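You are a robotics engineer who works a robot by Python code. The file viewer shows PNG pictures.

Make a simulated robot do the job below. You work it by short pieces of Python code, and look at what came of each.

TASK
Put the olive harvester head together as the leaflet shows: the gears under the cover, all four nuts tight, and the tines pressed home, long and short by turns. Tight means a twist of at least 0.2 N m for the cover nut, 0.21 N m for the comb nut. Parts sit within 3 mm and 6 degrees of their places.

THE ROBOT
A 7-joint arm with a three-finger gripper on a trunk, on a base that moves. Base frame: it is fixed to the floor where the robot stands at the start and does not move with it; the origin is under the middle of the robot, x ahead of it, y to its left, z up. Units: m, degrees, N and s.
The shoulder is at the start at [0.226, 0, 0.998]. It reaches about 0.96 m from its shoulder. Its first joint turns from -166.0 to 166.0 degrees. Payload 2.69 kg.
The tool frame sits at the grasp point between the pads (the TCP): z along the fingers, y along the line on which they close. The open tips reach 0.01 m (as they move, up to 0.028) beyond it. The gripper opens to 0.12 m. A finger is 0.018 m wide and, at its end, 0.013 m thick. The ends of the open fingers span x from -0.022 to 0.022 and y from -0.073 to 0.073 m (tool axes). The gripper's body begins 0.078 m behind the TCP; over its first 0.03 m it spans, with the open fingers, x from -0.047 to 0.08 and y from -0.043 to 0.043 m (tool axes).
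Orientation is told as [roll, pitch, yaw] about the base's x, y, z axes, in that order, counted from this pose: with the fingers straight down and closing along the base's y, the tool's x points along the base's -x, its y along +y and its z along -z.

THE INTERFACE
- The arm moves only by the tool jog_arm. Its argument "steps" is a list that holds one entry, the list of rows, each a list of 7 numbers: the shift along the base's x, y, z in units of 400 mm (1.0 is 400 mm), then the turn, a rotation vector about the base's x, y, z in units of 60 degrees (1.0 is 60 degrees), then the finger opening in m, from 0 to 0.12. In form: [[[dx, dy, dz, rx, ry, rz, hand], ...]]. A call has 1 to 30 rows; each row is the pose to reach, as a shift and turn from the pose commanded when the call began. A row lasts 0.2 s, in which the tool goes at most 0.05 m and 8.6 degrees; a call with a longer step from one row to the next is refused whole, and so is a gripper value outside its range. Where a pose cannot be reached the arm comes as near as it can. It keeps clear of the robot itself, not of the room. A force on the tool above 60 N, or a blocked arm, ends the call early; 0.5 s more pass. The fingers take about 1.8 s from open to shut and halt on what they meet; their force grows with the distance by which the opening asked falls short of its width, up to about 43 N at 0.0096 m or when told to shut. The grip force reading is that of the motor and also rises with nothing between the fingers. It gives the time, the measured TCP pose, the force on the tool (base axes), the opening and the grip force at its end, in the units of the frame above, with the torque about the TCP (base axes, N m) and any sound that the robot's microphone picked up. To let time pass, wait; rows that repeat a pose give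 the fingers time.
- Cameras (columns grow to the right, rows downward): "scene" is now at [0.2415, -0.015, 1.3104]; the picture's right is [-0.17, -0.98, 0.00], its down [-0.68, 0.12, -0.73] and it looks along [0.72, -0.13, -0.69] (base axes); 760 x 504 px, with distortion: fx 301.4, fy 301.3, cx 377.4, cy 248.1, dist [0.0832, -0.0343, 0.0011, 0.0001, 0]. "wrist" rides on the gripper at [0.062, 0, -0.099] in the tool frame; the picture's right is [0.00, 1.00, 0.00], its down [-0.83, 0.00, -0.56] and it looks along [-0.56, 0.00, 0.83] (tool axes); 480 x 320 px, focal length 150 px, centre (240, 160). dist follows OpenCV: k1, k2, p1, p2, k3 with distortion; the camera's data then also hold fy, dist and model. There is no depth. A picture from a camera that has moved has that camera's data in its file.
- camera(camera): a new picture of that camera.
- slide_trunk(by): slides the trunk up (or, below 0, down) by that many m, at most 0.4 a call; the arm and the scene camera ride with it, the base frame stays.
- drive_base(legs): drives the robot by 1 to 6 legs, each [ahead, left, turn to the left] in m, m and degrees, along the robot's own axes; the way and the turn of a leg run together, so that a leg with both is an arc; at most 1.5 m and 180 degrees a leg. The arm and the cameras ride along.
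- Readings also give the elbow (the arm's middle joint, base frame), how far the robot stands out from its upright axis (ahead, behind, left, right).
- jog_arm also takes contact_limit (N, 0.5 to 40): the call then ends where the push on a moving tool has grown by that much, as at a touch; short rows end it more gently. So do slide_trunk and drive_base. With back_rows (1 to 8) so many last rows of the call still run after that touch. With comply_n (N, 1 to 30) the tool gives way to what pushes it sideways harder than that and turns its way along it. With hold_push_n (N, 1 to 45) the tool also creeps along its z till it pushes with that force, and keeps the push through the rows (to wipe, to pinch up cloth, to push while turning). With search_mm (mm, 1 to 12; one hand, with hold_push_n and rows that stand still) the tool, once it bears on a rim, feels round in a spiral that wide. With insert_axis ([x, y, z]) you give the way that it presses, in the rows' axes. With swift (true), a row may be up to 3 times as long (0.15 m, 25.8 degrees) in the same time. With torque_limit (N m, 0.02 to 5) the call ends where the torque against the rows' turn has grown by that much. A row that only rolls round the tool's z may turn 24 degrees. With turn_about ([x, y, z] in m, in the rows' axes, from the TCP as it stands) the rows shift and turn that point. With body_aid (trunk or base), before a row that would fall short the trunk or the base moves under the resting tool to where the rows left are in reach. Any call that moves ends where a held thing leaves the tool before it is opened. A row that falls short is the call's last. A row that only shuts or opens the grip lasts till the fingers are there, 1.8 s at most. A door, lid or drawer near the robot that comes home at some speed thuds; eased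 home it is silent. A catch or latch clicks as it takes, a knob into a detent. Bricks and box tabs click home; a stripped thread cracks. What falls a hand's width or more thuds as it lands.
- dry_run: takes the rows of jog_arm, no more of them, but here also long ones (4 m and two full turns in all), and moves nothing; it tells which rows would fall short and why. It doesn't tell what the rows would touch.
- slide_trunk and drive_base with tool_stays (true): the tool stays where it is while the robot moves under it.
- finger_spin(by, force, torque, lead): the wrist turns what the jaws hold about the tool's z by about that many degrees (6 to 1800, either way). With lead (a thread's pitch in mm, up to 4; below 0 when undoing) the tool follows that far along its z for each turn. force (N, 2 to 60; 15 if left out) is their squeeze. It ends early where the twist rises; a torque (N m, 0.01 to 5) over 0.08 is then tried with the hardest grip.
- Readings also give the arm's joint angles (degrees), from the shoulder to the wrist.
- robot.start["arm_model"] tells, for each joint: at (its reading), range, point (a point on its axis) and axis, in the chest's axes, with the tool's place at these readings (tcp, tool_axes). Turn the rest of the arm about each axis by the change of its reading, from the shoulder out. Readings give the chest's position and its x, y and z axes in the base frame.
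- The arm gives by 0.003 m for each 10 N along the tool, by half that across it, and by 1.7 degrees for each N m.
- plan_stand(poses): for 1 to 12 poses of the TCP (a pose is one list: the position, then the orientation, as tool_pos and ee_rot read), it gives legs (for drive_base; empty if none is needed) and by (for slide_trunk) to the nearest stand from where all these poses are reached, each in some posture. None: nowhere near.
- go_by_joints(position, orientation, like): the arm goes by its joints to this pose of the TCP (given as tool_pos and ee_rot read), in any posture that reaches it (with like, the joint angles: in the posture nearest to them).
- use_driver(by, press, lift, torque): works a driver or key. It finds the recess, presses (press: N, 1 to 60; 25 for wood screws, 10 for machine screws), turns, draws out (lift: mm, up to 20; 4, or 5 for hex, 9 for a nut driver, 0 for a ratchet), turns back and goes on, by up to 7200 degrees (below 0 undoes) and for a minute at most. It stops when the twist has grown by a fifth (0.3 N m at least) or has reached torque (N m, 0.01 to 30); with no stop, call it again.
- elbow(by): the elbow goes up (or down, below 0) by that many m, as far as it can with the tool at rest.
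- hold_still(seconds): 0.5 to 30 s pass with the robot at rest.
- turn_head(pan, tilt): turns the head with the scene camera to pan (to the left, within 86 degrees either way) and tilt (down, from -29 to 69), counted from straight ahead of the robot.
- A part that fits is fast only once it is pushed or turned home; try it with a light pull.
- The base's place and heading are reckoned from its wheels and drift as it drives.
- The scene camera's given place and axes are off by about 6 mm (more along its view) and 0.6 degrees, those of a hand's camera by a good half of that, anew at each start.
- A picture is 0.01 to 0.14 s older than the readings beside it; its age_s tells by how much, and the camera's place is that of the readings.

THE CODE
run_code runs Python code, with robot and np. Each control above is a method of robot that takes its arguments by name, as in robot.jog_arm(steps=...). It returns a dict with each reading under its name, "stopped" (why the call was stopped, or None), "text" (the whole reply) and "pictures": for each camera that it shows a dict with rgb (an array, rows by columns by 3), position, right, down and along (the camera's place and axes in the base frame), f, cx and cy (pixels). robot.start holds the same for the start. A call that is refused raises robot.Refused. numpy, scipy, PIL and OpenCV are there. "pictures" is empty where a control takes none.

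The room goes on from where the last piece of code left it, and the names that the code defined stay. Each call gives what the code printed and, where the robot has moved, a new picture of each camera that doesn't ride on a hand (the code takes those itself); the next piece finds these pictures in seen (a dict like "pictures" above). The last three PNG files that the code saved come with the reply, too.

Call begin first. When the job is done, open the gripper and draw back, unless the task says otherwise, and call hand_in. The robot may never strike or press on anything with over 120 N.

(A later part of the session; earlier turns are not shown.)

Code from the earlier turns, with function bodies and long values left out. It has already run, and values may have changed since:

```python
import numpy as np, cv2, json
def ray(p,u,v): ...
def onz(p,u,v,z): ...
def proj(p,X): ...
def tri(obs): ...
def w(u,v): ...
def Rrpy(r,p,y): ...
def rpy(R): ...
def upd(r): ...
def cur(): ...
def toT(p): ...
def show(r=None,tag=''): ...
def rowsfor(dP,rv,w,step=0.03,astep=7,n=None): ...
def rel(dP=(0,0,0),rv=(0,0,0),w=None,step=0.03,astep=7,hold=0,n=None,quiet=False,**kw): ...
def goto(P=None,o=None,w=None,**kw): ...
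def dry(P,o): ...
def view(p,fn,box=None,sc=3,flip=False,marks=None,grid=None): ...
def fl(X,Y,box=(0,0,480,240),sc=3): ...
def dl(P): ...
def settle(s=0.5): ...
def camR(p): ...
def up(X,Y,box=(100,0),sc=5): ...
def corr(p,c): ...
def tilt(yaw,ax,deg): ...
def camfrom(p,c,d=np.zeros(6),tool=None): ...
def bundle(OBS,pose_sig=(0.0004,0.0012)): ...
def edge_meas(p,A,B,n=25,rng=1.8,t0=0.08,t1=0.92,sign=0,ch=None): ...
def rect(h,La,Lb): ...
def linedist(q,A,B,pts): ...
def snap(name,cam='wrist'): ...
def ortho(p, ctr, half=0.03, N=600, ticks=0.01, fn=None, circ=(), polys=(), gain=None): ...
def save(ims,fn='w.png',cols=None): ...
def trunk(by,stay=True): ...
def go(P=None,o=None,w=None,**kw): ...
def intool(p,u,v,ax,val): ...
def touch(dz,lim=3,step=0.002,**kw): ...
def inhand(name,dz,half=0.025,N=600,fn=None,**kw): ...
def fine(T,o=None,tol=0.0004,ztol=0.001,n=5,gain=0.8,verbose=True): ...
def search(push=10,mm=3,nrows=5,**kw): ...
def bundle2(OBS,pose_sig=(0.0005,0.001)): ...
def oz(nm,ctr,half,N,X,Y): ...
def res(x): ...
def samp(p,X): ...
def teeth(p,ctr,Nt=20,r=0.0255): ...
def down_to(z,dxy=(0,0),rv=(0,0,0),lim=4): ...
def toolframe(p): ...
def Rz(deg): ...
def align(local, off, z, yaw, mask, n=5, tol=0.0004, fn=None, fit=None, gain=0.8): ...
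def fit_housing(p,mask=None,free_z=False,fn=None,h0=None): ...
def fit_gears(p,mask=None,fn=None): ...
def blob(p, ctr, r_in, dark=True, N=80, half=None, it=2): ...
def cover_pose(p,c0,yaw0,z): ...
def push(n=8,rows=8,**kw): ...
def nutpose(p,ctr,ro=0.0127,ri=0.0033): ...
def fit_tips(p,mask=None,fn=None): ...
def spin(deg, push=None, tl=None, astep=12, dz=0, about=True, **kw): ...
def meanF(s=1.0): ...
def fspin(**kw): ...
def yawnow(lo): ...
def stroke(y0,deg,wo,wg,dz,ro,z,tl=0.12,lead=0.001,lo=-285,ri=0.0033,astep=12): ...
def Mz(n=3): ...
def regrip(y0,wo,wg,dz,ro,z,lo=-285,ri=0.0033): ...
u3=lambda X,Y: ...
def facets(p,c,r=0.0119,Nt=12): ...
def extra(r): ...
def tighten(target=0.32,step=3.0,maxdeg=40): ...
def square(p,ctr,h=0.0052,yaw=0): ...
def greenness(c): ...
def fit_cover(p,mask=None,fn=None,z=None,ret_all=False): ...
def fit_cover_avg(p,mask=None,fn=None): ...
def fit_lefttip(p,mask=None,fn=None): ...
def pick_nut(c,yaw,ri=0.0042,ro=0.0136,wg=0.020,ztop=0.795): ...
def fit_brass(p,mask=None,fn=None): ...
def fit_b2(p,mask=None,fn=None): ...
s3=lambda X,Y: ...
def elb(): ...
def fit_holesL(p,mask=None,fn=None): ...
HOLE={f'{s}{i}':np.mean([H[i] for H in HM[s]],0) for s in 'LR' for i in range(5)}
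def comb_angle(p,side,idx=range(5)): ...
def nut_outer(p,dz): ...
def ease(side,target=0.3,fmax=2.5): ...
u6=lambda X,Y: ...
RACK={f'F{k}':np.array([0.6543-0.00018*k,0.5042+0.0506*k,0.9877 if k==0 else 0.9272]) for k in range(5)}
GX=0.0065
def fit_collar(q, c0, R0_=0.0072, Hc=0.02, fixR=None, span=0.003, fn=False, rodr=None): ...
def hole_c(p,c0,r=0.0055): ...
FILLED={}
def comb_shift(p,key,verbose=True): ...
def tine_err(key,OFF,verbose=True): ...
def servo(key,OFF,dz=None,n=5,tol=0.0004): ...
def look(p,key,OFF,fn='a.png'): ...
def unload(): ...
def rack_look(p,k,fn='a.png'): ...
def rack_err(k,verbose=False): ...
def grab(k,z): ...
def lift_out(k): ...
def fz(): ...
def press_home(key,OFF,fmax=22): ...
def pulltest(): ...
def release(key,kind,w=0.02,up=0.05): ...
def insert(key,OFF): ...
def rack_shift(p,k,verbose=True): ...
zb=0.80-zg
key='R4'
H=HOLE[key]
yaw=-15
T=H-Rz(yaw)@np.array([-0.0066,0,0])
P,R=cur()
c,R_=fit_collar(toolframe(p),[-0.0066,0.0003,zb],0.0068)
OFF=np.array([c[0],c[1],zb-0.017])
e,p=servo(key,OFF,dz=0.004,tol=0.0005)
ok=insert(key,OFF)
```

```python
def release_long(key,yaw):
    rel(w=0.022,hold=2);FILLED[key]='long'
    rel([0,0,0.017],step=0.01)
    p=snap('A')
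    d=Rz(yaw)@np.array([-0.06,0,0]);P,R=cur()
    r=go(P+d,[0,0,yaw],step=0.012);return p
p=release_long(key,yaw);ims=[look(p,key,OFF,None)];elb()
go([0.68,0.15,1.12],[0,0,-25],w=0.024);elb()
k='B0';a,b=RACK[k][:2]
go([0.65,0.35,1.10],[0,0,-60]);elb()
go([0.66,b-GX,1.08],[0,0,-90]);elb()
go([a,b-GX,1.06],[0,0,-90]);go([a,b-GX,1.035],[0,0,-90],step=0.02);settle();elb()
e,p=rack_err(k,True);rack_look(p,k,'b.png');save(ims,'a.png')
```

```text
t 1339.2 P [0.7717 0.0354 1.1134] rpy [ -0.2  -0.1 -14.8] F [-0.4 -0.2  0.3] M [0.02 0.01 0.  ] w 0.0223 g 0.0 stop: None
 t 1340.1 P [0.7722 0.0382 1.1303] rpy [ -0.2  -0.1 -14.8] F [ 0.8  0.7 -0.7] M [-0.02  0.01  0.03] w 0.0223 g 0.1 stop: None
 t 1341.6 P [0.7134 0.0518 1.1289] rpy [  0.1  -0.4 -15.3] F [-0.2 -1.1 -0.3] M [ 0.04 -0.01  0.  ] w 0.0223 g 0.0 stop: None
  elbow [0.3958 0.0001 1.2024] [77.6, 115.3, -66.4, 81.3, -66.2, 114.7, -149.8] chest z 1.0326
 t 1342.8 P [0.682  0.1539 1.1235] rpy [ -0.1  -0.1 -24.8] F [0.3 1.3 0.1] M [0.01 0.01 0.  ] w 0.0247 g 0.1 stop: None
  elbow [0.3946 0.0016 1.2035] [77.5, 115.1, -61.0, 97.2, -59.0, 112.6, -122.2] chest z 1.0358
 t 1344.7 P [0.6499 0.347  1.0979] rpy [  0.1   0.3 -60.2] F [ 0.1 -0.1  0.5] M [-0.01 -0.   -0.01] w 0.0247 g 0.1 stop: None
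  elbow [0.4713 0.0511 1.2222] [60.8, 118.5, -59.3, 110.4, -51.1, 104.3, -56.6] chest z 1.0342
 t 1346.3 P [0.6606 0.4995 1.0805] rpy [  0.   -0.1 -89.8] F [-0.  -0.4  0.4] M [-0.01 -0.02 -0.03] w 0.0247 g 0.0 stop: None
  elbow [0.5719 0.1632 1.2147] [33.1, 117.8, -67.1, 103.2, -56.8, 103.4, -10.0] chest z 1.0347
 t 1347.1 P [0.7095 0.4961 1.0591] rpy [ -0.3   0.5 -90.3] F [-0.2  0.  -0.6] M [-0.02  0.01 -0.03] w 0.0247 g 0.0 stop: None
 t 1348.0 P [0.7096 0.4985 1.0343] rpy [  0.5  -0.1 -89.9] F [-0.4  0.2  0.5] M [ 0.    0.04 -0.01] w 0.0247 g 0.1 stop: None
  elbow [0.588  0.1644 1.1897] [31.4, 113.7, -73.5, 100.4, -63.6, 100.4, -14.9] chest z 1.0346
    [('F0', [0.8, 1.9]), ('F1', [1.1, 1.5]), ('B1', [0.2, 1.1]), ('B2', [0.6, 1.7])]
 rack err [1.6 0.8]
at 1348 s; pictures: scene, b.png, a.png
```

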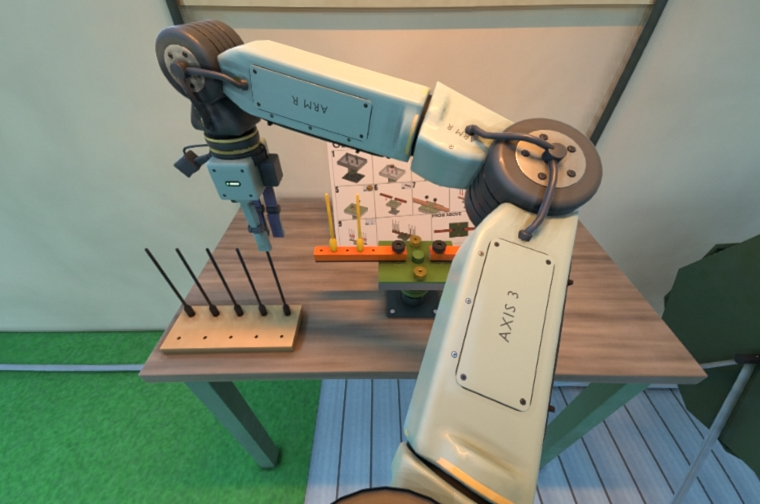

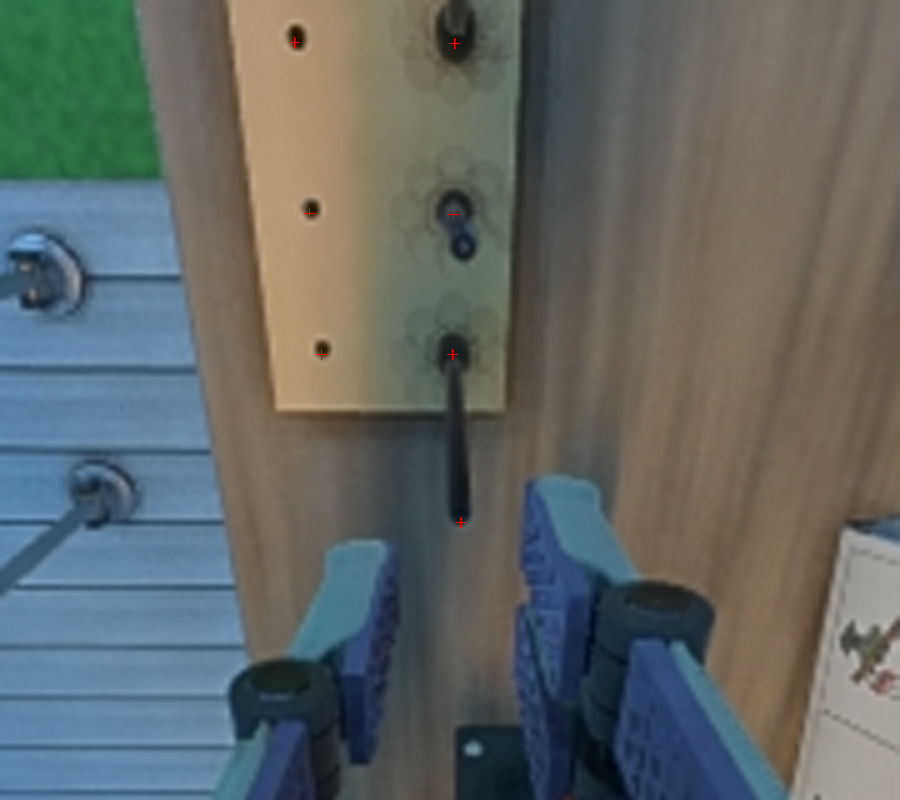

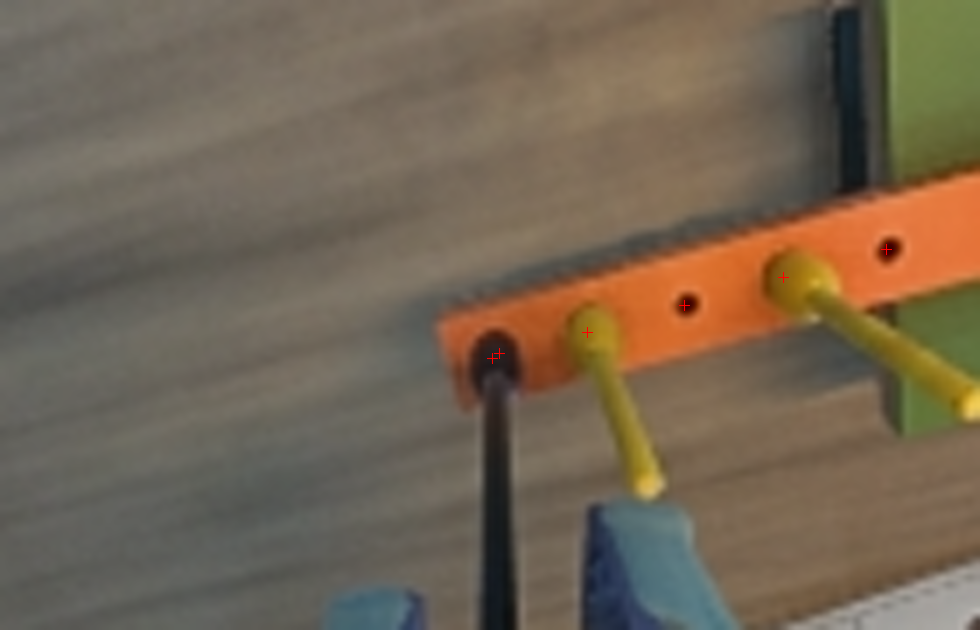

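```python
rel(e*0.7,quiet=True)
p=grab(k,0.977);elb();rack_look(p,k,'b.png')
zg=lift_out(k);zb=0.80-zg;print('zb',zb)
p=snap('B');c0,R_=fit_collar(toolframe(p),[-0.0066,0.0003,zb],0.0068);print('in hand',c0,R_)
P,R=cur();go([P[0],P[1],1.06],[0,0,-90]);go([0.64,P[1],1.12],[0,0,-90])
key='R2';H=HOLE[key];yaw=0
go([0.68,0.26,1.14],[0,0,-45]);elb()
go([0.70,0.15,1.135],[0,0,-20]);elb()
T=H-Rz(yaw)@np.array([-0.0066,0,0])
go([0.725,T[1],1.135],[0,0,yaw]);elb()
go([0.735,T[1],1.147],[0,0,yaw],step=0.01);settle();elb()
P,R=cur();assert P[2]>1.143
p=snap('A');OFF=np.array([c0[0],c0[1],zb-0.017]);look(p,key,OFF);print(tine_err(key,OFF)[0])
```

```text
t 1351.9 P [0.7105 0.4958 0.9787] rpy [  0.5  -0.1 -89.9] F [ 0.4 -0.5 -0.2] M [-0.01 -0.   -0.01] w 0.0247 g 0.1 stop: None
    [('F0', [0.1, -0.4]), ('F1', [0.1, -0.4]), ('B1', [-0.0, -1.2]), ('B2', [-0.3, -0.9])]
 rack err [-0.2  1.4]
 rack err [-0.   0.4]
  elbow [0.5957 0.1575 1.1631] [32.0, 109.9, -77.9, 105.2, -67.9, 95.7, -13.4] chest z 1.0346
 t 1354.2 P [0.7112 0.4985 0.9788] rpy [  0.5  -0.1 -89.9] F [-0.9  0.1  0.6] M [-0.01 -0.03  0.  ] w 0.0056 g 41.4 stop: None
 t 1355.9 P [0.7093 0.4986 1.0074] rpy [  0.5  -0.1 -89.9] F [ 0.5 -0.6  0. ] M [ 0.02 -0.03  0.01] w 0.0056 g 40.9 stop: None
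zb -0.17879999999999996
in hand [-0.0059 -0.0011 -0.1788] 0.006863881878047819
 t 1356.8 P [0.7108 0.4967 1.0608] rpy [  0.    0.1 -89.8] F [-0.9 -0.   0.2] M [ 0.   -0.03  0.  ] w 0.0056 g 41.7 stop: None
 t 1358.1 P [0.6394 0.5009 1.1203] rpy [  0.    0.1 -89.8] F [-0.1 -0.5  0.3] M [-0.    0.03 -0.01] w 0.0056 g 41.2 stop: None
 t 1360.4 P [0.6797 0.2594 1.1383] rpy [ -0.5  -0.2 -45.2] F [-0.5  0.7  0.3] M [ 0.   -0.01  0.01] w 0.0056 g 41.2 stop: None
  elbow [0.4593 0.032  1.2076] [64.4, 115.1, -56.5, 99.6, -56.5, 115.5, -83.9] chest z 1.0348
 t 1361.8 P [0.6993 0.149  1.1349] rpy [  0.1  -0.3 -19.9] F [-0.1  0.5  0.6] M [-0.01 -0.01 -0.01] w 0.0056 g 41.3 stop: None
  elbow [0.4124 0.0048 1.2019] [74.0, 114.8, -60.5, 92.1, -61.3, 115.3, -128.3] chest z 1.034
 t 1362.9 P [0.7251 0.0901 1.1352] rpy [ 0.2  0.5 -0.3] F [ 0.2  0.4 -0.8] M [ 0.03 -0.01  0.03] w 0.0056 g 41.6 stop: None
  elbow [0.4137 0.0101 1.2061] [73.6, 116.1, -66.2, 81.7, -64.7, 115.3, -159.8] chest z 1.0358
 t 1363.6 P [0.7354 0.0905 1.1484] rpy [0.  0.  0.3] F [-0.4  0.1 -0.4] M [-0.02  0.01  0.01] w 0.0056 g 40.9 stop: None
  elbow [0.4215 0.0215 1.2111] [71.8, 117.9, -67.3, 78.2, -64.5, 115.4, -161.9] chest z 1.0343
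    [('R0', [0.4, -0.1])]
[ 0.036   0.0006 -0.012 ]
at 1364 s; pictures: scene, b.png, a.png
```

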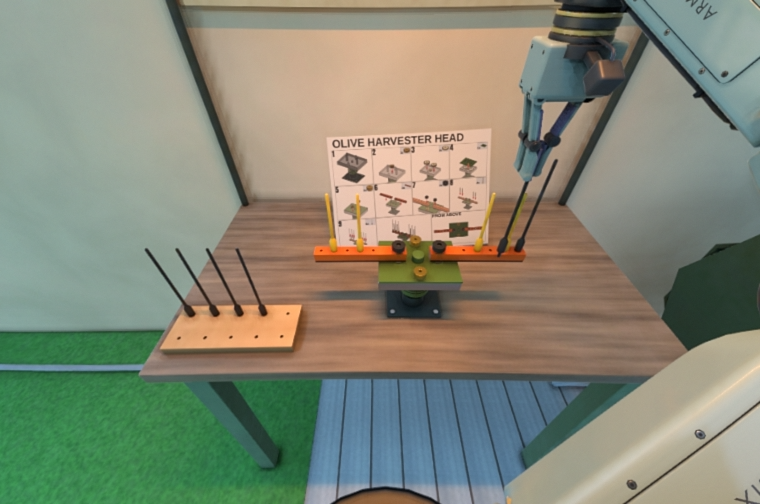

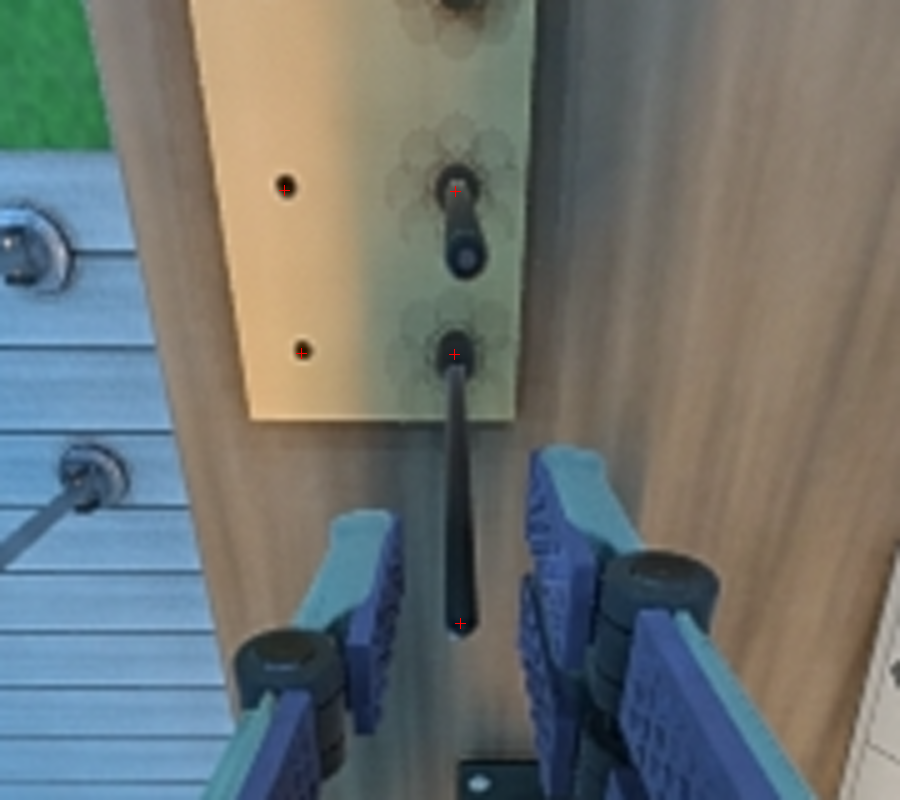

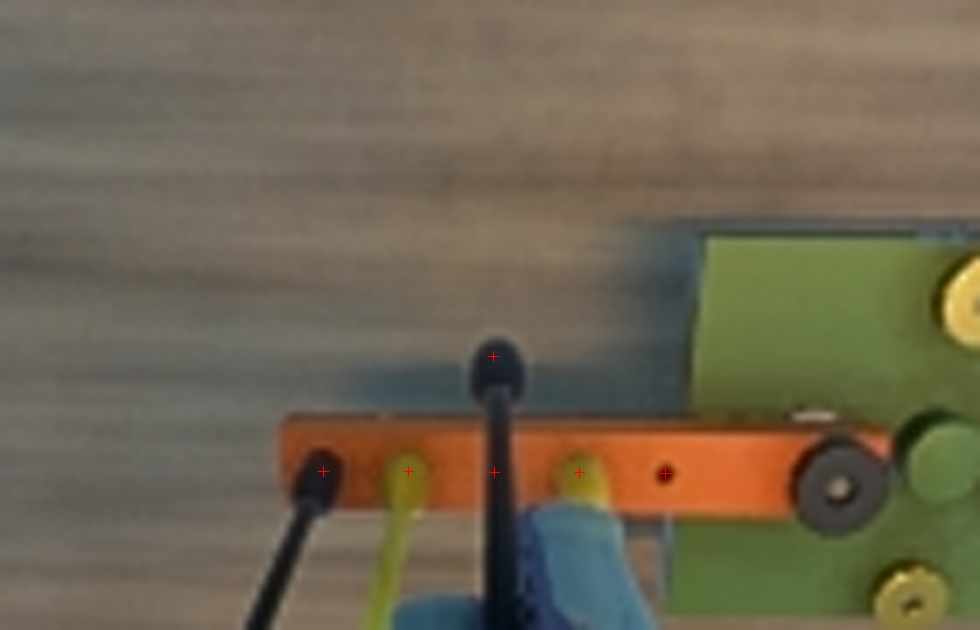

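```python
c,R_=fit_collar(toolframe(p),[-0.0066,0.0003,zb],0.0068);print(c,R_)
OFF=np.array([c[0],c[1],zb-0.017])
e,p=tine_err(key,OFF);r=rel([e[0],e[1],0],step=0.006,contact_limit=3);assert not r['stopped']
e,p=servo(key,OFF,dz=0.004,tol=0.0005)
look(p,key,OFF,'b.png')
def edge_a(p,side,bs):
    H0=HOLE[side+'0'];H4=HOLE[side+'4'];out=[]
    t=np.linspace(-0.018,0.018,145)
    for b_ in bs:
        a0=H0[0]+(H4[0]-H0[0])*(b_-H0[1])/(H4[1]-H0[1])
        A,B=np.meshgrid(a0+t,b_+np.linspace(-0.002,0.002,5),indexing='ij')
        g=samp(p,np.stack([A,B,0*A+H0[2]],-1)).mean(1)[:,0];d=np.gradient(g)
        def pk(m,s):
            w=np.clip(s*d*m,0,None);w=np.clip(w-0.4*w.max(),0,None);return (w*t).sum()/w.sum()
        out.append((pk((t<-0.008)&(t>-0.0165),1),pk(t>0.008,-1)))
    return np.array(out)
print('holes',comb_shift(p,key))
print(np.round(edge_a(p,'R',[0.152,0.158,0.164])*1000,1))
for kk in ['R1','R3','R4']:
    Rr=0.0072 if FILLED[kk]=='short' else 0.0068
    cc,R_=fit_collar(p,HOLE[kk],Rr,fixR=Rr);print(kk,np.round((cc-HOLE[kk])*1000,1))
```

```text
[-0.0072 -0.0004 -0.1788] 0.0064102071150766195
    [('R0', [0.4, -0.1])]
 t 1366.0 P [0.7728 0.0908 1.1484] rpy [ 0.2 -0.2  0.2] F [-0.2  0.5  0.2] M [0.01 0.   0.01] w 0.0056 g 41.3 stop: None
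    [('R0', [-0.7, -0.2])]
 err [ -1.8  -1.4 -12.1]
 err [-1.1 -0.3 -3.3]
 err [-0.1  0.7 -3.6]
 err [ 0.1 -0.4 -3.8]
    [('R0', [-1.0, -0.8])]
holes [-0.001  -0.0008  0.    ]
[[-13.3  11.3]
 [-13.3  11.3]
 [-13.3  11.5]]
R1 [-1.4 -0.7  0. ]
R3 [ 0.  -1.3  0. ]
R4 [-1.6 -0.6  0. ]
at 1368 s; pictures: scene, b.png
```

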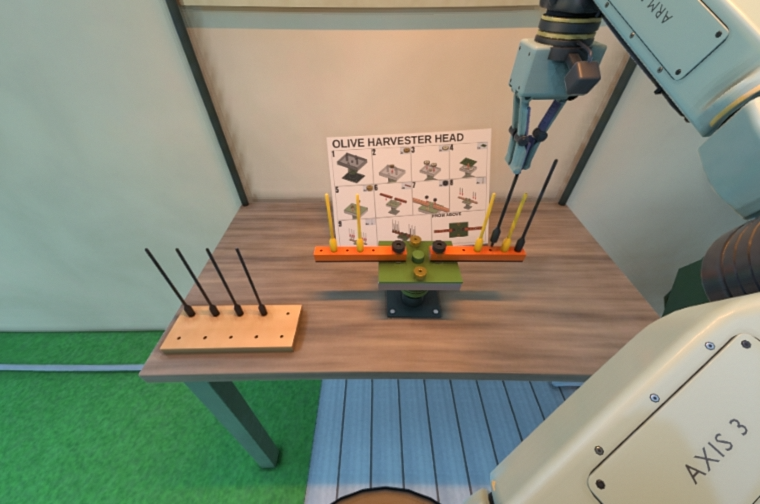

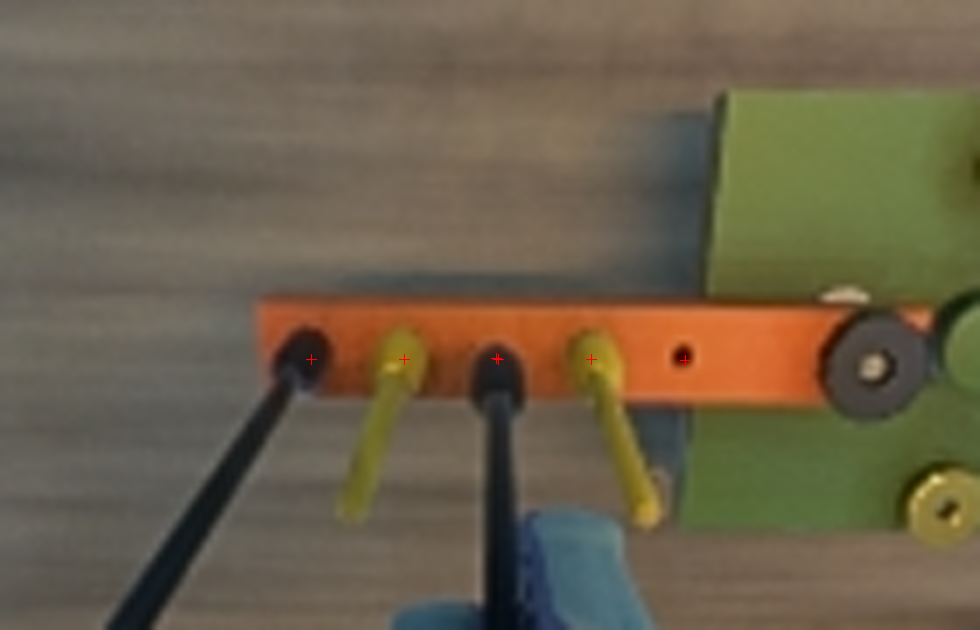

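```python
ok=insert(key,OFF);print(ok)
```

```text
pre [ 0.1 -0.4 -3.8]
 t 1369.9 P [0.7704 0.0895 1.1273] rpy [ 0.1 -0.4  0.1] F [0.1 0.6 1.7] M [-0.03 -0.03  0.  ] w 0.0056 g 41.4 stop: None
 in [ 0.1 -0.1  9. ]
 start [ 0.1 -0.1  9. ]
 t 1370.9 P [0.7706 0.0908 1.1216] rpy [-0.1 -0.6  0.3] F [ 0.5 -0.4  3.9] M [-0.   -0.02 -0.01] w 0.0056 g 41.4 stop: None
 mid [-0.3 -0.  14.8]
 t 1371.4 P [0.77   0.0906 1.1214] rpy [-0.1 -0.6  0.3] F [-0.1  0.1  5.7] M [-0.02 -0.03 -0.05] w 0.0056 g 41.4 stop: None
 t 1371.9 P [0.7707 0.0907 1.1203] rpy [-0.  -0.7  0.3] F [0.9 0.3 7.1] M [ 0.01 -0.06  0.  ] w 0.0056 g 41.6 stop: None
 t 1372.4 P [0.7686 0.0895 1.1206] rpy [-0.1 -0.7  0.3] F [ 0.9 -0.5  9.2] M [ 0.01 -0.08  0.01] w 0.0056 g 41.6 stop: None
 t 1373.1 P [0.7698 0.0897 1.117 ] rpy [-0.1 -0.6  0.3] F [0.1 0.3 8.6] M [-0.02  0.03  0.  ] w 0.0056 g 41.8 stop: None
 t 1373.6 P [0.768  0.0897 1.1156] rpy [-0.  -0.7  0.3] F [ 1.2 -0.  10.3] M [ 0.04 -0.05 -0.02] w 0.0056 g 41.3 stop: None heard: snap
 t 1374.1 P [0.7681 0.0896 1.1155] rpy [ 0.  -0.6  0.3] F [ 0.3  0.  14.5] M [ 0.02  0.06 -0.01] w 0.0056 g 41.5 stop: None
 snapped True
 t 1374.8 P [0.7698 0.0883 1.1151] rpy [ 0.1 -0.2  0.2] F [ 0.9 -0.6 -3.1] M [-0.01  0.01 -0.01] w 0.0056 g 41.1 stop: None
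 pull holds True
 t 1375.3 P [0.7692 0.0884 1.1151] rpy [ 0.2 -0.3  0.2] F [1.1 0.6 2. ] M [0.   0.07 0.02] w 0.0056 g 41.3 stop: None
 end [ 0.9 -0.1 21.2]
True
at 1375 s; pictures: scene, a.png
```

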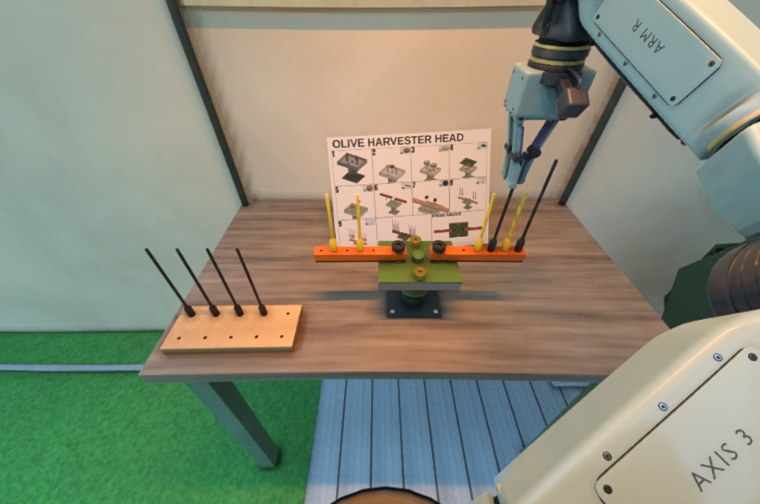

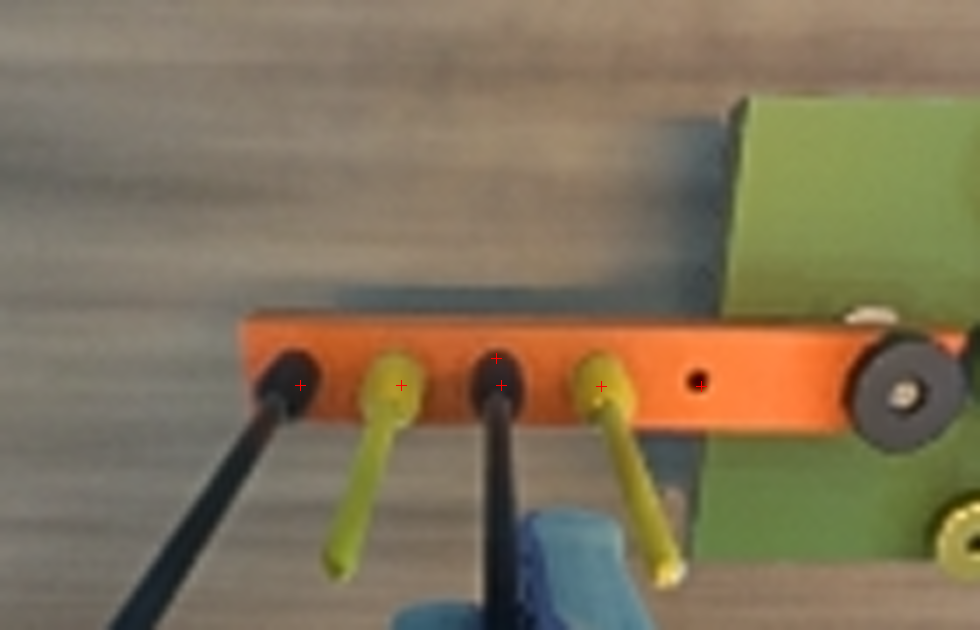

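```python
p=release_long(key,yaw);ims=[look(p,key,OFF,None)];elb()
def to_rack(k,via=True):
    a,b=RACK[k][:2]
    if via:
        go([0.68,0.17,1.12],[0,0,-25],w=0.024)
        go([0.65,0.35,1.10],[0,0,-60])
    go([0.655,b-GX,1.08],[0,0,-90],w=0.024)
    go([a,b-GX,1.06],[0,0,-90]);go([a,b-GX,1.035],[0,0,-90],step=0.02);settle();elb()
    e,p=rack_err(k,True);assert np.hypot(*e[:2])<0.006
    rel(e*0.7,quiet=True)
    p=grab(k,0.977);elb();rack_look(p,k,'b.png')
def take(k):
    zg=lift_out(k);zb=0.80-zg;print('zb',zb)
    P,R=cur();go([P[0],P[1],1.06],[0,0,-90]);go([0.64,P[1],1.12],[0,0,-90])
    return zb
k='B1';to_rack(k);zb=take(k)
key='R0';H=HOLE[key];yaw=0
go([0.68,0.26,1.14],[0,0,-45]);elb()
T=H-Rz(yaw)@np.array([-0.0066,0,0])
go([0.71,T[1],1.137],[0,0,yaw]);elb()
go([0.735,T[1],1.147],[0,0,yaw],step=0.01);settle();elb()
P,R=cur();assert P[2]>1.143
p=snap('A');c,R_=fit_collar(toolframe(p),[-0.0066,0.0003,zb],0.0068);print(c,R_)
print(fit_collar(toolframe(p),[-0.0066,0.0003,zb],0.0068,fixR=0.0068))
OFF=np.array([c[0],c[1],zb-0.017]);ims.append(look(p,key,OFF,None));save(ims,'a.png',cols=1)
```

```text
t 1376.5 P [0.7691 0.09   1.1144] rpy [ 0.2 -0.3  0.2] F [ 0.6 -0.9 -0.6] M [ 0.01 -0.01  0.  ] w 0.0219 g 0.0 stop: None
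 t 1377.3 P [0.7697 0.0894 1.1302] rpy [ 0.3 -0.3  0.2] F [-0.   0.3 -0.2] M [-0.03 -0.    0.01] w 0.0219 g 0.0 stop: None
 t 1379.0 P [0.7103 0.0892 1.13  ] rpy [0.  0.  0.3] F [-0.2  0.1  0.2] M [ 0.02 -0.04  0.02] w 0.0219 g 0.1 stop: None
  elbow [0.4011 0.0015 1.1995] [76.6, 115.5, -64.6, 85.6, -64.0, 114.7, -159.2] chest z 1.0331
 t 1380.2 P [0.6767 0.1679 1.1202] rpy [ -0.6  -0.3 -25.4] F [-0.8 -0.4 -0.1] M [-0.03 -0.02 -0.01] w 0.0243 g 0.2 stop: None
 t 1382.0 P [0.6536 0.3517 1.099 ] rpy [  0.1   0.1 -60.1] F [ 0.1 -0.3  0.5] M [-0.    0.03 -0.02] w 0.0243 g 0.2 stop: None
 t 1383.9 P [0.6517 0.5499 1.0825] rpy [  0.3   0.1 -89.7] F [ 0.3 -0.4  0.7] M [ 0.02 -0.02 -0.02] w 0.0243 g 0.0 stop: None
 t 1384.9 P [0.7118 0.5465 1.0609] rpy [ -0.2   0.2 -90.2] F [-0.6  0.3 -0.4] M [-0.01 -0.01  0.02] w 0.0243 g 0.0 stop: None
 t 1385.7 P [0.7129 0.5498 1.0339] rpy [  0.    0.3 -90.1] F [0.3 0.4 0.1] M [-0.01 -0.    0.01] w 0.0243 g 0.1 stop: None
  elbow [0.6057 0.2134 1.1871] [22.8, 113.6, -75.8, 94.8, -64.7, 100.7, -12.0] chest z 1.0342
    [('F1', [1.0, 1.3]), ('F2', [1.0, 1.4]), ('B2', [0.3, 0.6]), ('B3', [0.2, 1.4])]
 rack err [-2.   0.1]
 t 1389.7 P [0.7093 0.5503 0.9764] rpy [  0.   -0.3 -90.1] F [-0.5  0.9  0.3] M [0.03 0.01 0.  ] w 0.0243 g 0.0 stop: None
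    [('F1', [0.4, 1.6]), ('F2', [0.3, 1.5]), ('B2', [-0.3, 0.9]), ('B3', [-0.2, 0.9])]
 rack err [ 0.9 -0.6]
 rack err [-0.8  0.5]
 rack err [ 0.3 -0.4]
  elbow [0.6138 0.2045 1.1601] [23.5, 109.9, -79.9, 100.2, -68.5, 96.1, -9.9] chest z 1.0342
 t 1392.6 P [0.7089 0.549  0.9771] rpy [  0.   -0.2 -90.1] F [-0.   0.1  0.4] M [-0.01 -0.02  0.  ] w 0.0056 g 41.3 stop: None
 t 1394.3 P [0.7105 0.5503 1.006 ] rpy [  0.   -0.2 -90.1] F [ 0.5  0.  -0.4] M [0.02 0.01 0.  ] w 0.0056 g 41.0 stop: None
zb -0.17709999999999992
 t 1395.2 P [0.7088 0.5502 1.0597] rpy [  0.    0.3 -89.7] F [ 0.  -0.3  0.9] M [ 0.02 -0.03 -0.01] w 0.0056 g 41.3 stop: None
 t 1396.5 P [0.6414 0.5511 1.1213] rpy [  0.3  -0.5 -90. ] F [0.4 0.4 0.3] M [-0.    0.01  0.02] w 0.0056 g 41.4 stop: None
 t 1399.0 P [0.6783 0.2591 1.1398] rpy [ -0.2   0.3 -45. ] F [-0.5 -0.1  0. ] M [-0.04  0.03  0.01] w 0.0056 g 41.6 stop: None
  elbow [0.4576 0.03   1.205 ] [64.5, 115.0, -56.2, 99.2, -56.1, 115.7, -84.2] chest z 1.0329
 t 1400.8 P [0.7115 0.1401 1.1378] rpy [-0.2 -0.3 -0.2] F [0.2 0.1 0.4] M [ 0.01 -0.03 -0.01] w 0.0056 g 41.4 stop: None
  elbow [0.4197 0.0103 1.2028] [72.7, 115.6, -62.3, 89.0, -62.4, 115.2, -150.4] chest z 1.033
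 t 1401.9 P [0.7363 0.1427 1.1466] rpy [ 0.1  0.2 -0.2] F [0.2 0.1 0. ] M [0.01 0.   0.  ] w 0.0056 g 41.4 stop: None
  elbow [0.4385 0.0272 1.2126] [68.4, 117.3, -65.1, 82.5, -63.0, 115.7, -152.8] chest z 1.0342
[-0.0074  0.0001 -0.1771] 0.006241833458933872
(array([-0.0067,  0.0003, -0.1771]), 0.0068)
at 1402 s; pictures: scene, b.png, a.png
```

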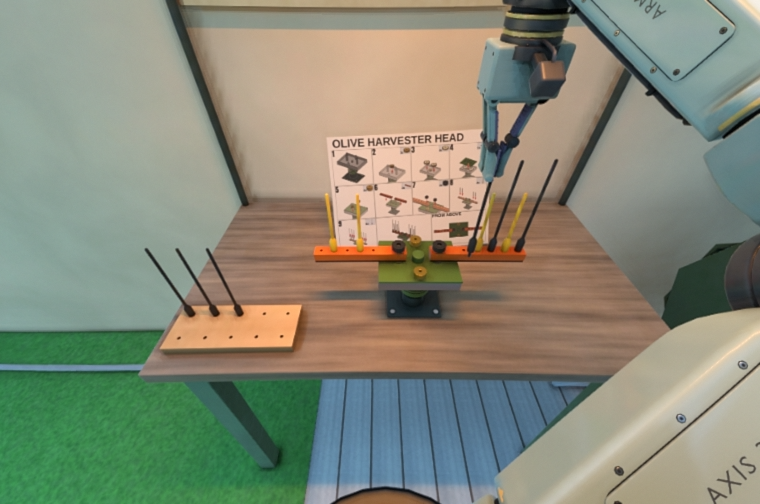

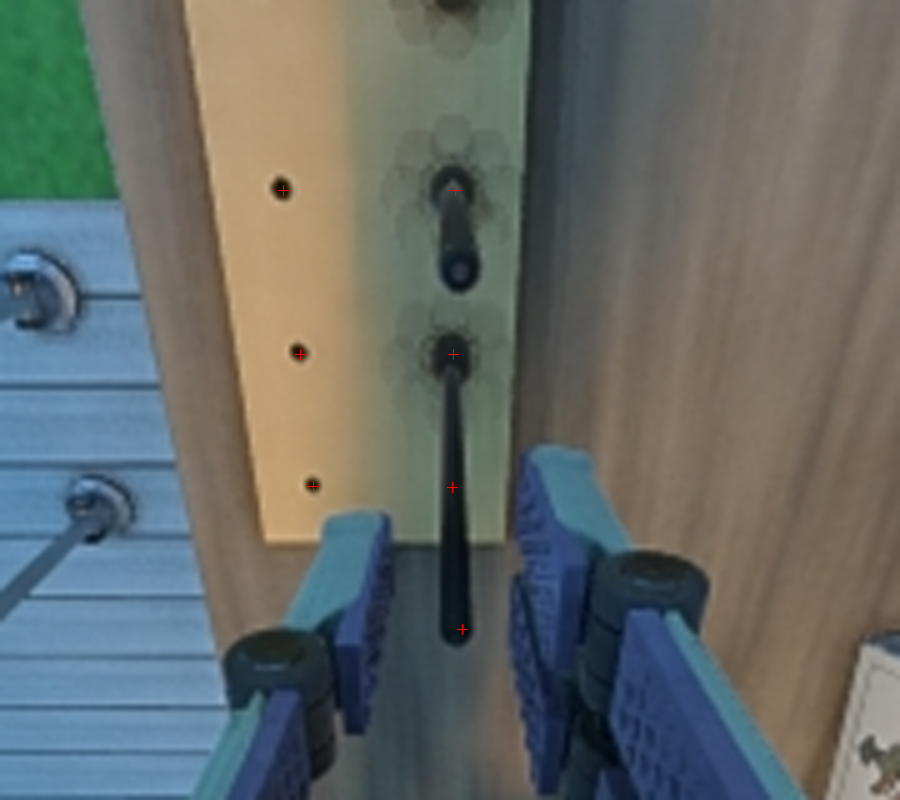

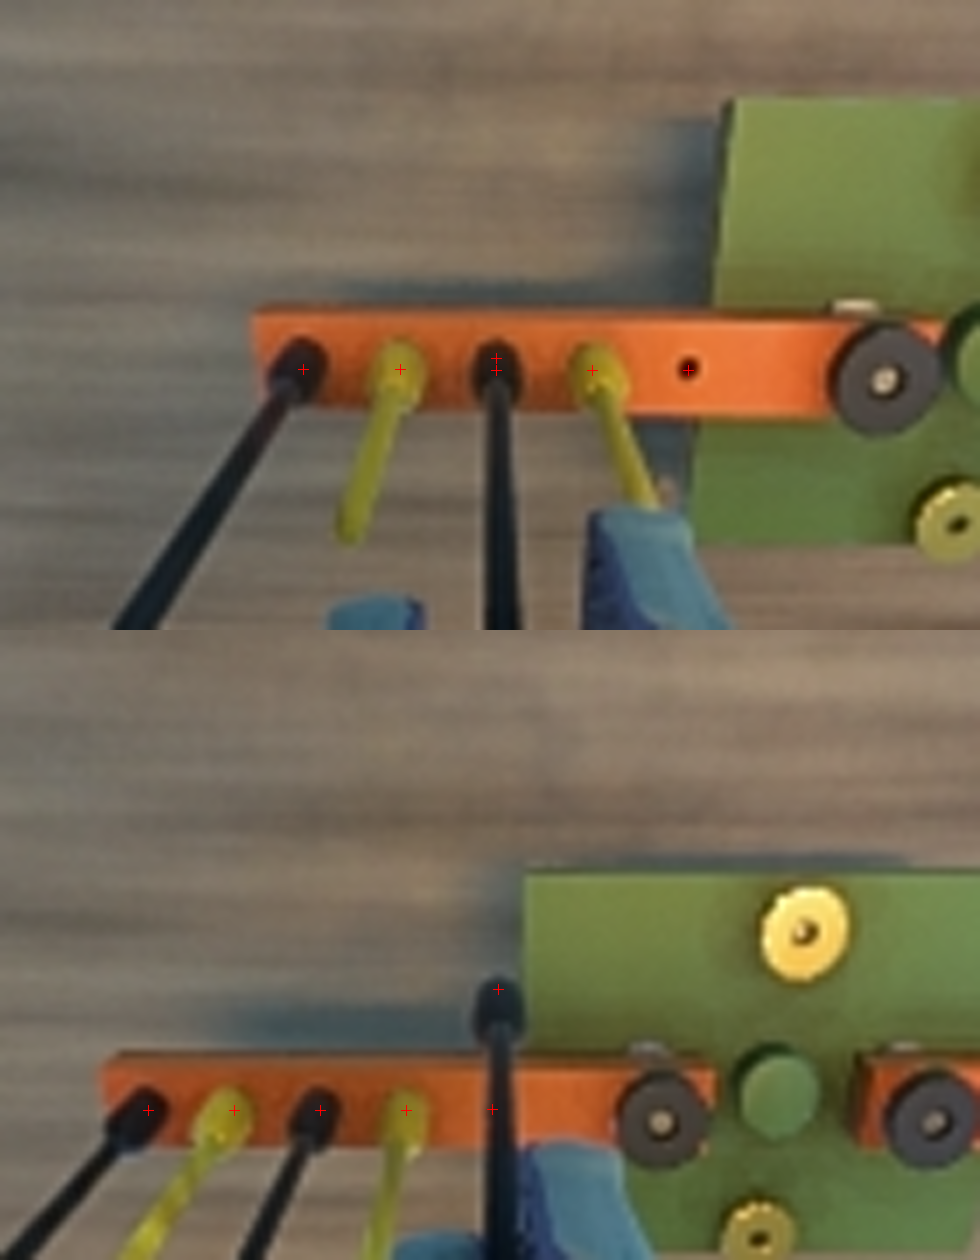

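```python
_comb_shift=comb_shift
def comb_shift(p,key,verbose=True):
    s=key[0]
    if any(f'{s}{i}' not in FILLED and f'{s}{i}'!=key for i in range(5)):
        return _comb_shift(p,key,verbose)
    j=int(key[1]);sg=1 if s=='R' else -1
    bs=HOLE[s+'0'][1]+sg*np.array([0.011,0.016,0.021])
    E=edge_a(p,s,bs);da=np.median(E.mean(1))
    ds=[]
    for i in range(5):
        kk=f'{s}{i}'
        if kk==key or abs(i-j)>3:continue
        Rr=0.0072 if FILLED[kk]=='short' else 0.0068
        cc,_=fit_collar(p,HOLE[kk],Rr,fixR=Rr);ds.append(cc-HOLE[kk])
    ds=np.array(ds)
    if verbose:print('    edges',np.round(E*1000,1).tolist(),'collars',np.round(ds[:,:2]*1000,1).tolist())
    return np.array([da,np.median(ds[:,1]),0])
OFF=np.array([-0.0070,0.0002,zb-0.017])
P,R=cur();T=H-OFF*[1,1,0]
r=rel([T[0]-P[0],T[1]-P[1],0],step=0.006,contact_limit=3);assert not r['stopped']
e,p=servo(key,OFF,dz=0.004,tol=0.0005);print(comb_shift(p,key))
look(p,key,OFF,'b.png');
```

```text
t 1404.1 P [0.7701 0.143  1.1447] rpy [ 0.1  0.4 -0.2] F [-0.5 -0.8 -0.3] M [0.   0.02 0.  ] w 0.0056 g 41.4 stop: None
    edges [[-13.9, 10.3], [-13.9, 10.3], [-13.9, 10.6]] collars [[0.1, -0.2], [-2.2, 0.2], [-1.4, -0.7]]
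 err [  1.3  -1.9 -10.2]
 err [ 0.4 -0.3 -4.9]
    edges [[-12.6, 12.5], [-12.5, 12.7], [-12.4, 12.7]] collars [[1.8, -0.8], [-0.5, -0.8], [0.2, -1.8]]
[ 0.0001 -0.0008  0.    ]
at 1405 s; pictures: scene, b.png
```

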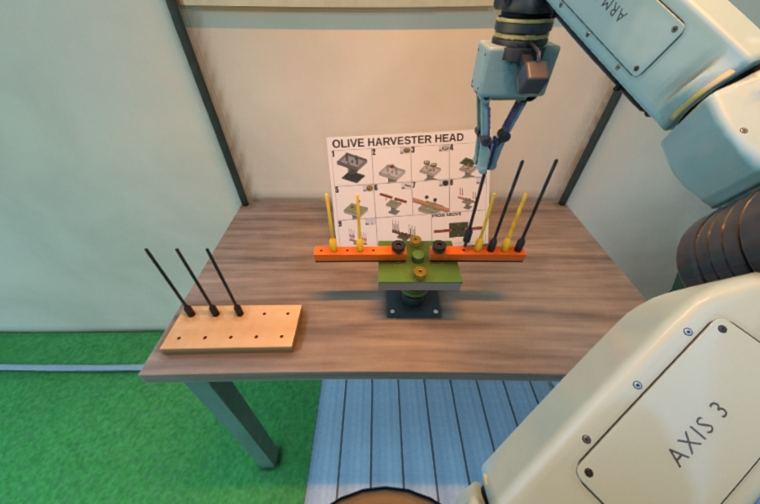

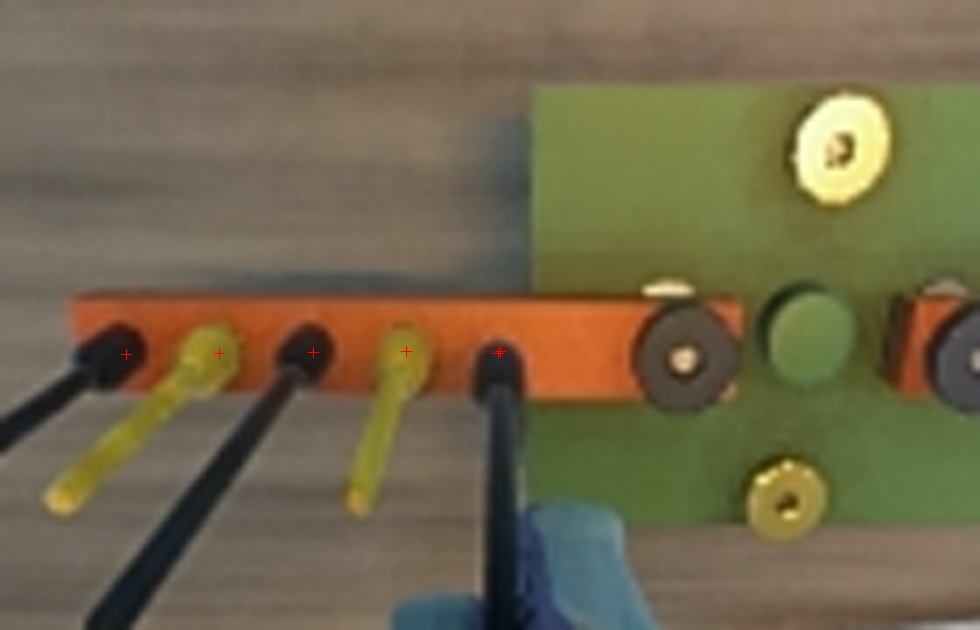

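```python
ok=insert(key,OFF);print(ok)
```

```text
pre [ 0.4 -0.3 -4.9]
 t 1407.2 P [0.7716 0.1407 1.1253] rpy [ 0.   0.1 -0.3] F [0.2 0.3 3.6] M [-0.   -0.07  0.01] w 0.0056 g 41.5 stop: None
 in [ 0.4 -0.4  9.3]
 start [ 0.4 -0.4  9.3]
 t 1408.3 P [0.771  0.1419 1.1194] rpy [ 0.   0.  -0.3] F [0.9 1.  5.8] M [-0.01 -0.05  0.03] w 0.0056 g 41.7 stop: None
 mid [-0.1 -0.8 15.2]
 t 1409.4 P [0.7712 0.1393 1.1196] rpy [ 0.2 -0.1 -0.2] F [-0.1  0.9  6.6] M [ 0.04 -0.06 -0.03] w 0.0056 g 41.2 stop: None
 t 1410.1 P [0.7713 0.1403 1.1185] rpy [ 0.2  0.1 -0.3] F [0.3 0.4 9.4] M [ 0.01  0.04 -0.01] w 0.0056 g 41.8 stop: None
 t 1410.6 P [0.7691 0.1409 1.1185] rpy [ 0.  -0.1 -0.3] F [ 0.8  0.4 12.3] M [ 0.02 -0.01 -0.06] w 0.0056 g 40.8 stop: None
 t 1411.2 P [0.7711 0.1401 1.1146] rpy [0.2 0.3 0.2] F [0.5 0.6 9.6] M [0.02 0.01 0.01] w 0.0056 g 41.6 stop: None heard: snap
 t 1411.9 P [0.7709 0.1413 1.1135] rpy [0.2 0.2 0.2] F [ 1.2  0.6 10. ] M [ 0.07 -0.07  0.03] w 0.0056 g 41.7 stop: None
 t 1412.4 P [0.7708 0.1416 1.1134] rpy [0.1 0.2 0.2] F [ 0.  -0.5 16.5] M [ 0.    0.02 -0.02] w 0.0056 g 41.1 stop: None
 snapped True
 t 1413.1 P [0.7717 0.1392 1.1149] rpy [0.1 0.6 0.1] F [-0.8 -0.4 -5.6] M [ 0.05 -0.01 -0.02] w 0.0056 g 41.3 stop: None
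 pull holds True
 t 1413.6 P [0.7715 0.1393 1.1149] rpy [0.1 0.5 0.1] F [-0.8  0.2  1.6] M [0.04 0.05 0.01] w 0.0056 g 41.6 stop: None
 end [ 2.   0.2 19.6]
True
at 1414 s; pictures: scene, a.png
```

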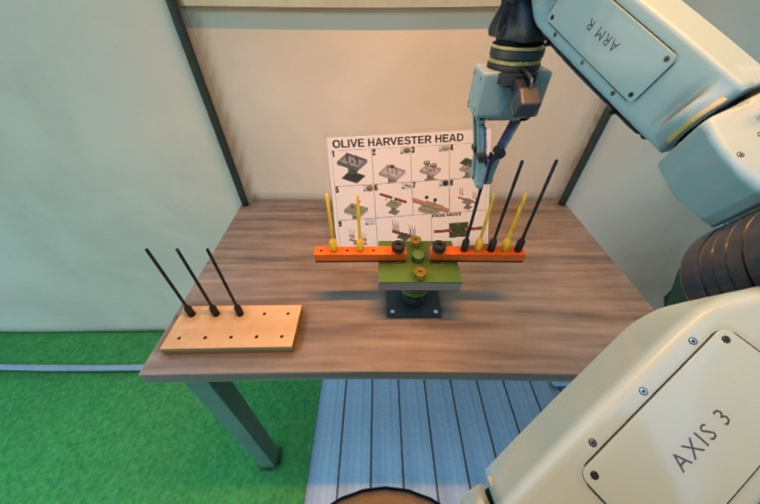

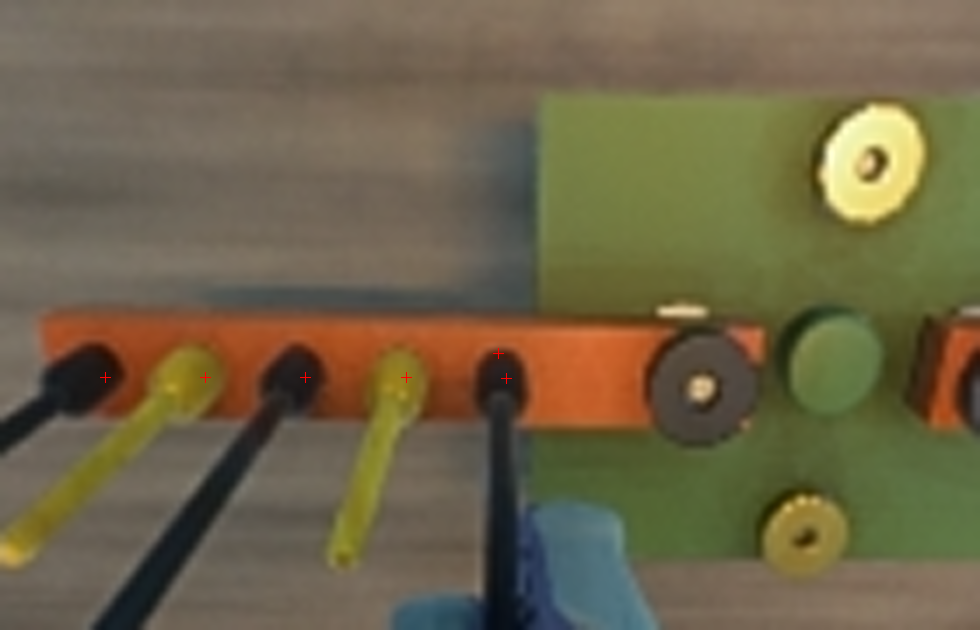

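```python
p=release_long(key,yaw);elb()
p2=snap('C')
def comb_line(p,side):
    sg=1 if side=='R' else -1
    bs=np.r_[HOLE[side+'0'][1]+sg*np.array([0.012,0.02]),[HOLE[f'{side}{i}'][1]-sg*0.013 for i in range(4)],HOLE[side+'4'][1]-sg*0.008]
    E=edge_a(p,side,bs);return bs,E
for q in (p,p2):
    bs,E=comb_line(q,'R');print(np.round(bs,3),np.round(E*1000,1).T,'front-edge angle rel',-np.degrees(np.polyfit(bs,E[:,0],1)[0]))
    bs,E=comb_line(q,'L');print(np.round(bs,3),np.round(E*1000,1).T,'front-edge angle rel',-np.degrees(np.polyfit(bs,E[:,0],1)[0]))
ortho(p,[0.7645,0.15,0.9405],0.14,900,fn='a.png',circ=[(HOLE[kk],0.003) for kk in HOLE]);view(p2,'b.png',None,2);
```

```text
t 1414.8 P [0.7714 0.1407 1.1138] rpy [0.1 0.5 0.1] F [-0.1  0.1  1.2] M [ 0.   -0.03  0.03] w 0.0219 g 0.1 stop: None
 t 1415.7 P [0.7712 0.1395 1.1304] rpy [0.1 0.5 0.1] F [ 0.7 -0.  -0.4] M [ 0.03  0.01 -0.01] w 0.0219 g 0.1 stop: None
 t 1417.0 P [0.71   0.1397 1.1278] rpy [ 0.1 -0.2 -0.3] F [-0.2  0.2 -0.2] M [ 0.02 -0.03  0.01] w 0.0219 g 0.1 stop: None
  elbow [0.4128 0.0078 1.2055] [74.0, 116.0, -63.5, 90.2, -61.4, 113.3, -150.8] chest z 1.0342
[0.154 0.162 0.129 0.103 0.077 0.051 0.03 ] [[-11.8 -11.9 -13.3 -13.4 -13.5 -13.4 -13.1]
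 [ 12.4  12.5  13.6  12.1  10.1  11.9  14.4]] front-edge angle rel -0.5932699869518897
[0.31  0.302 0.335 0.361 0.387 0.413 0.434] [[-11.7 -11.7 -12.  -11.9 -12.4 -12.4 -12.3]
 [ 12.6  12.7  12.7  13.3   9.8  11.9   9. ]] front-edge angle rel 0.30066776467336137
[0.154 0.162 0.129 0.103 0.077 0.051 0.03 ] [[-13.6 -13.5 -13.9 -14.  -14.6 -14.7 -14.8]
 [ 11.1  10.9  13.4   8.8  14.6  10.9   8.6]] front-edge angle rel -0.5881841271056686
[0.31  0.302 0.335 0.361 0.387 0.413 0.434] [[-14.  -13.8 -14.4 -14.8 -14.7 -14.6 -14.4]
 [ 10.4  10.7  10.4  14.9  10.3  13.2   9.8]] front-edge angle rel 0.27747429076692753
at 1417 s; pictures: scene, a.png, b.png
```

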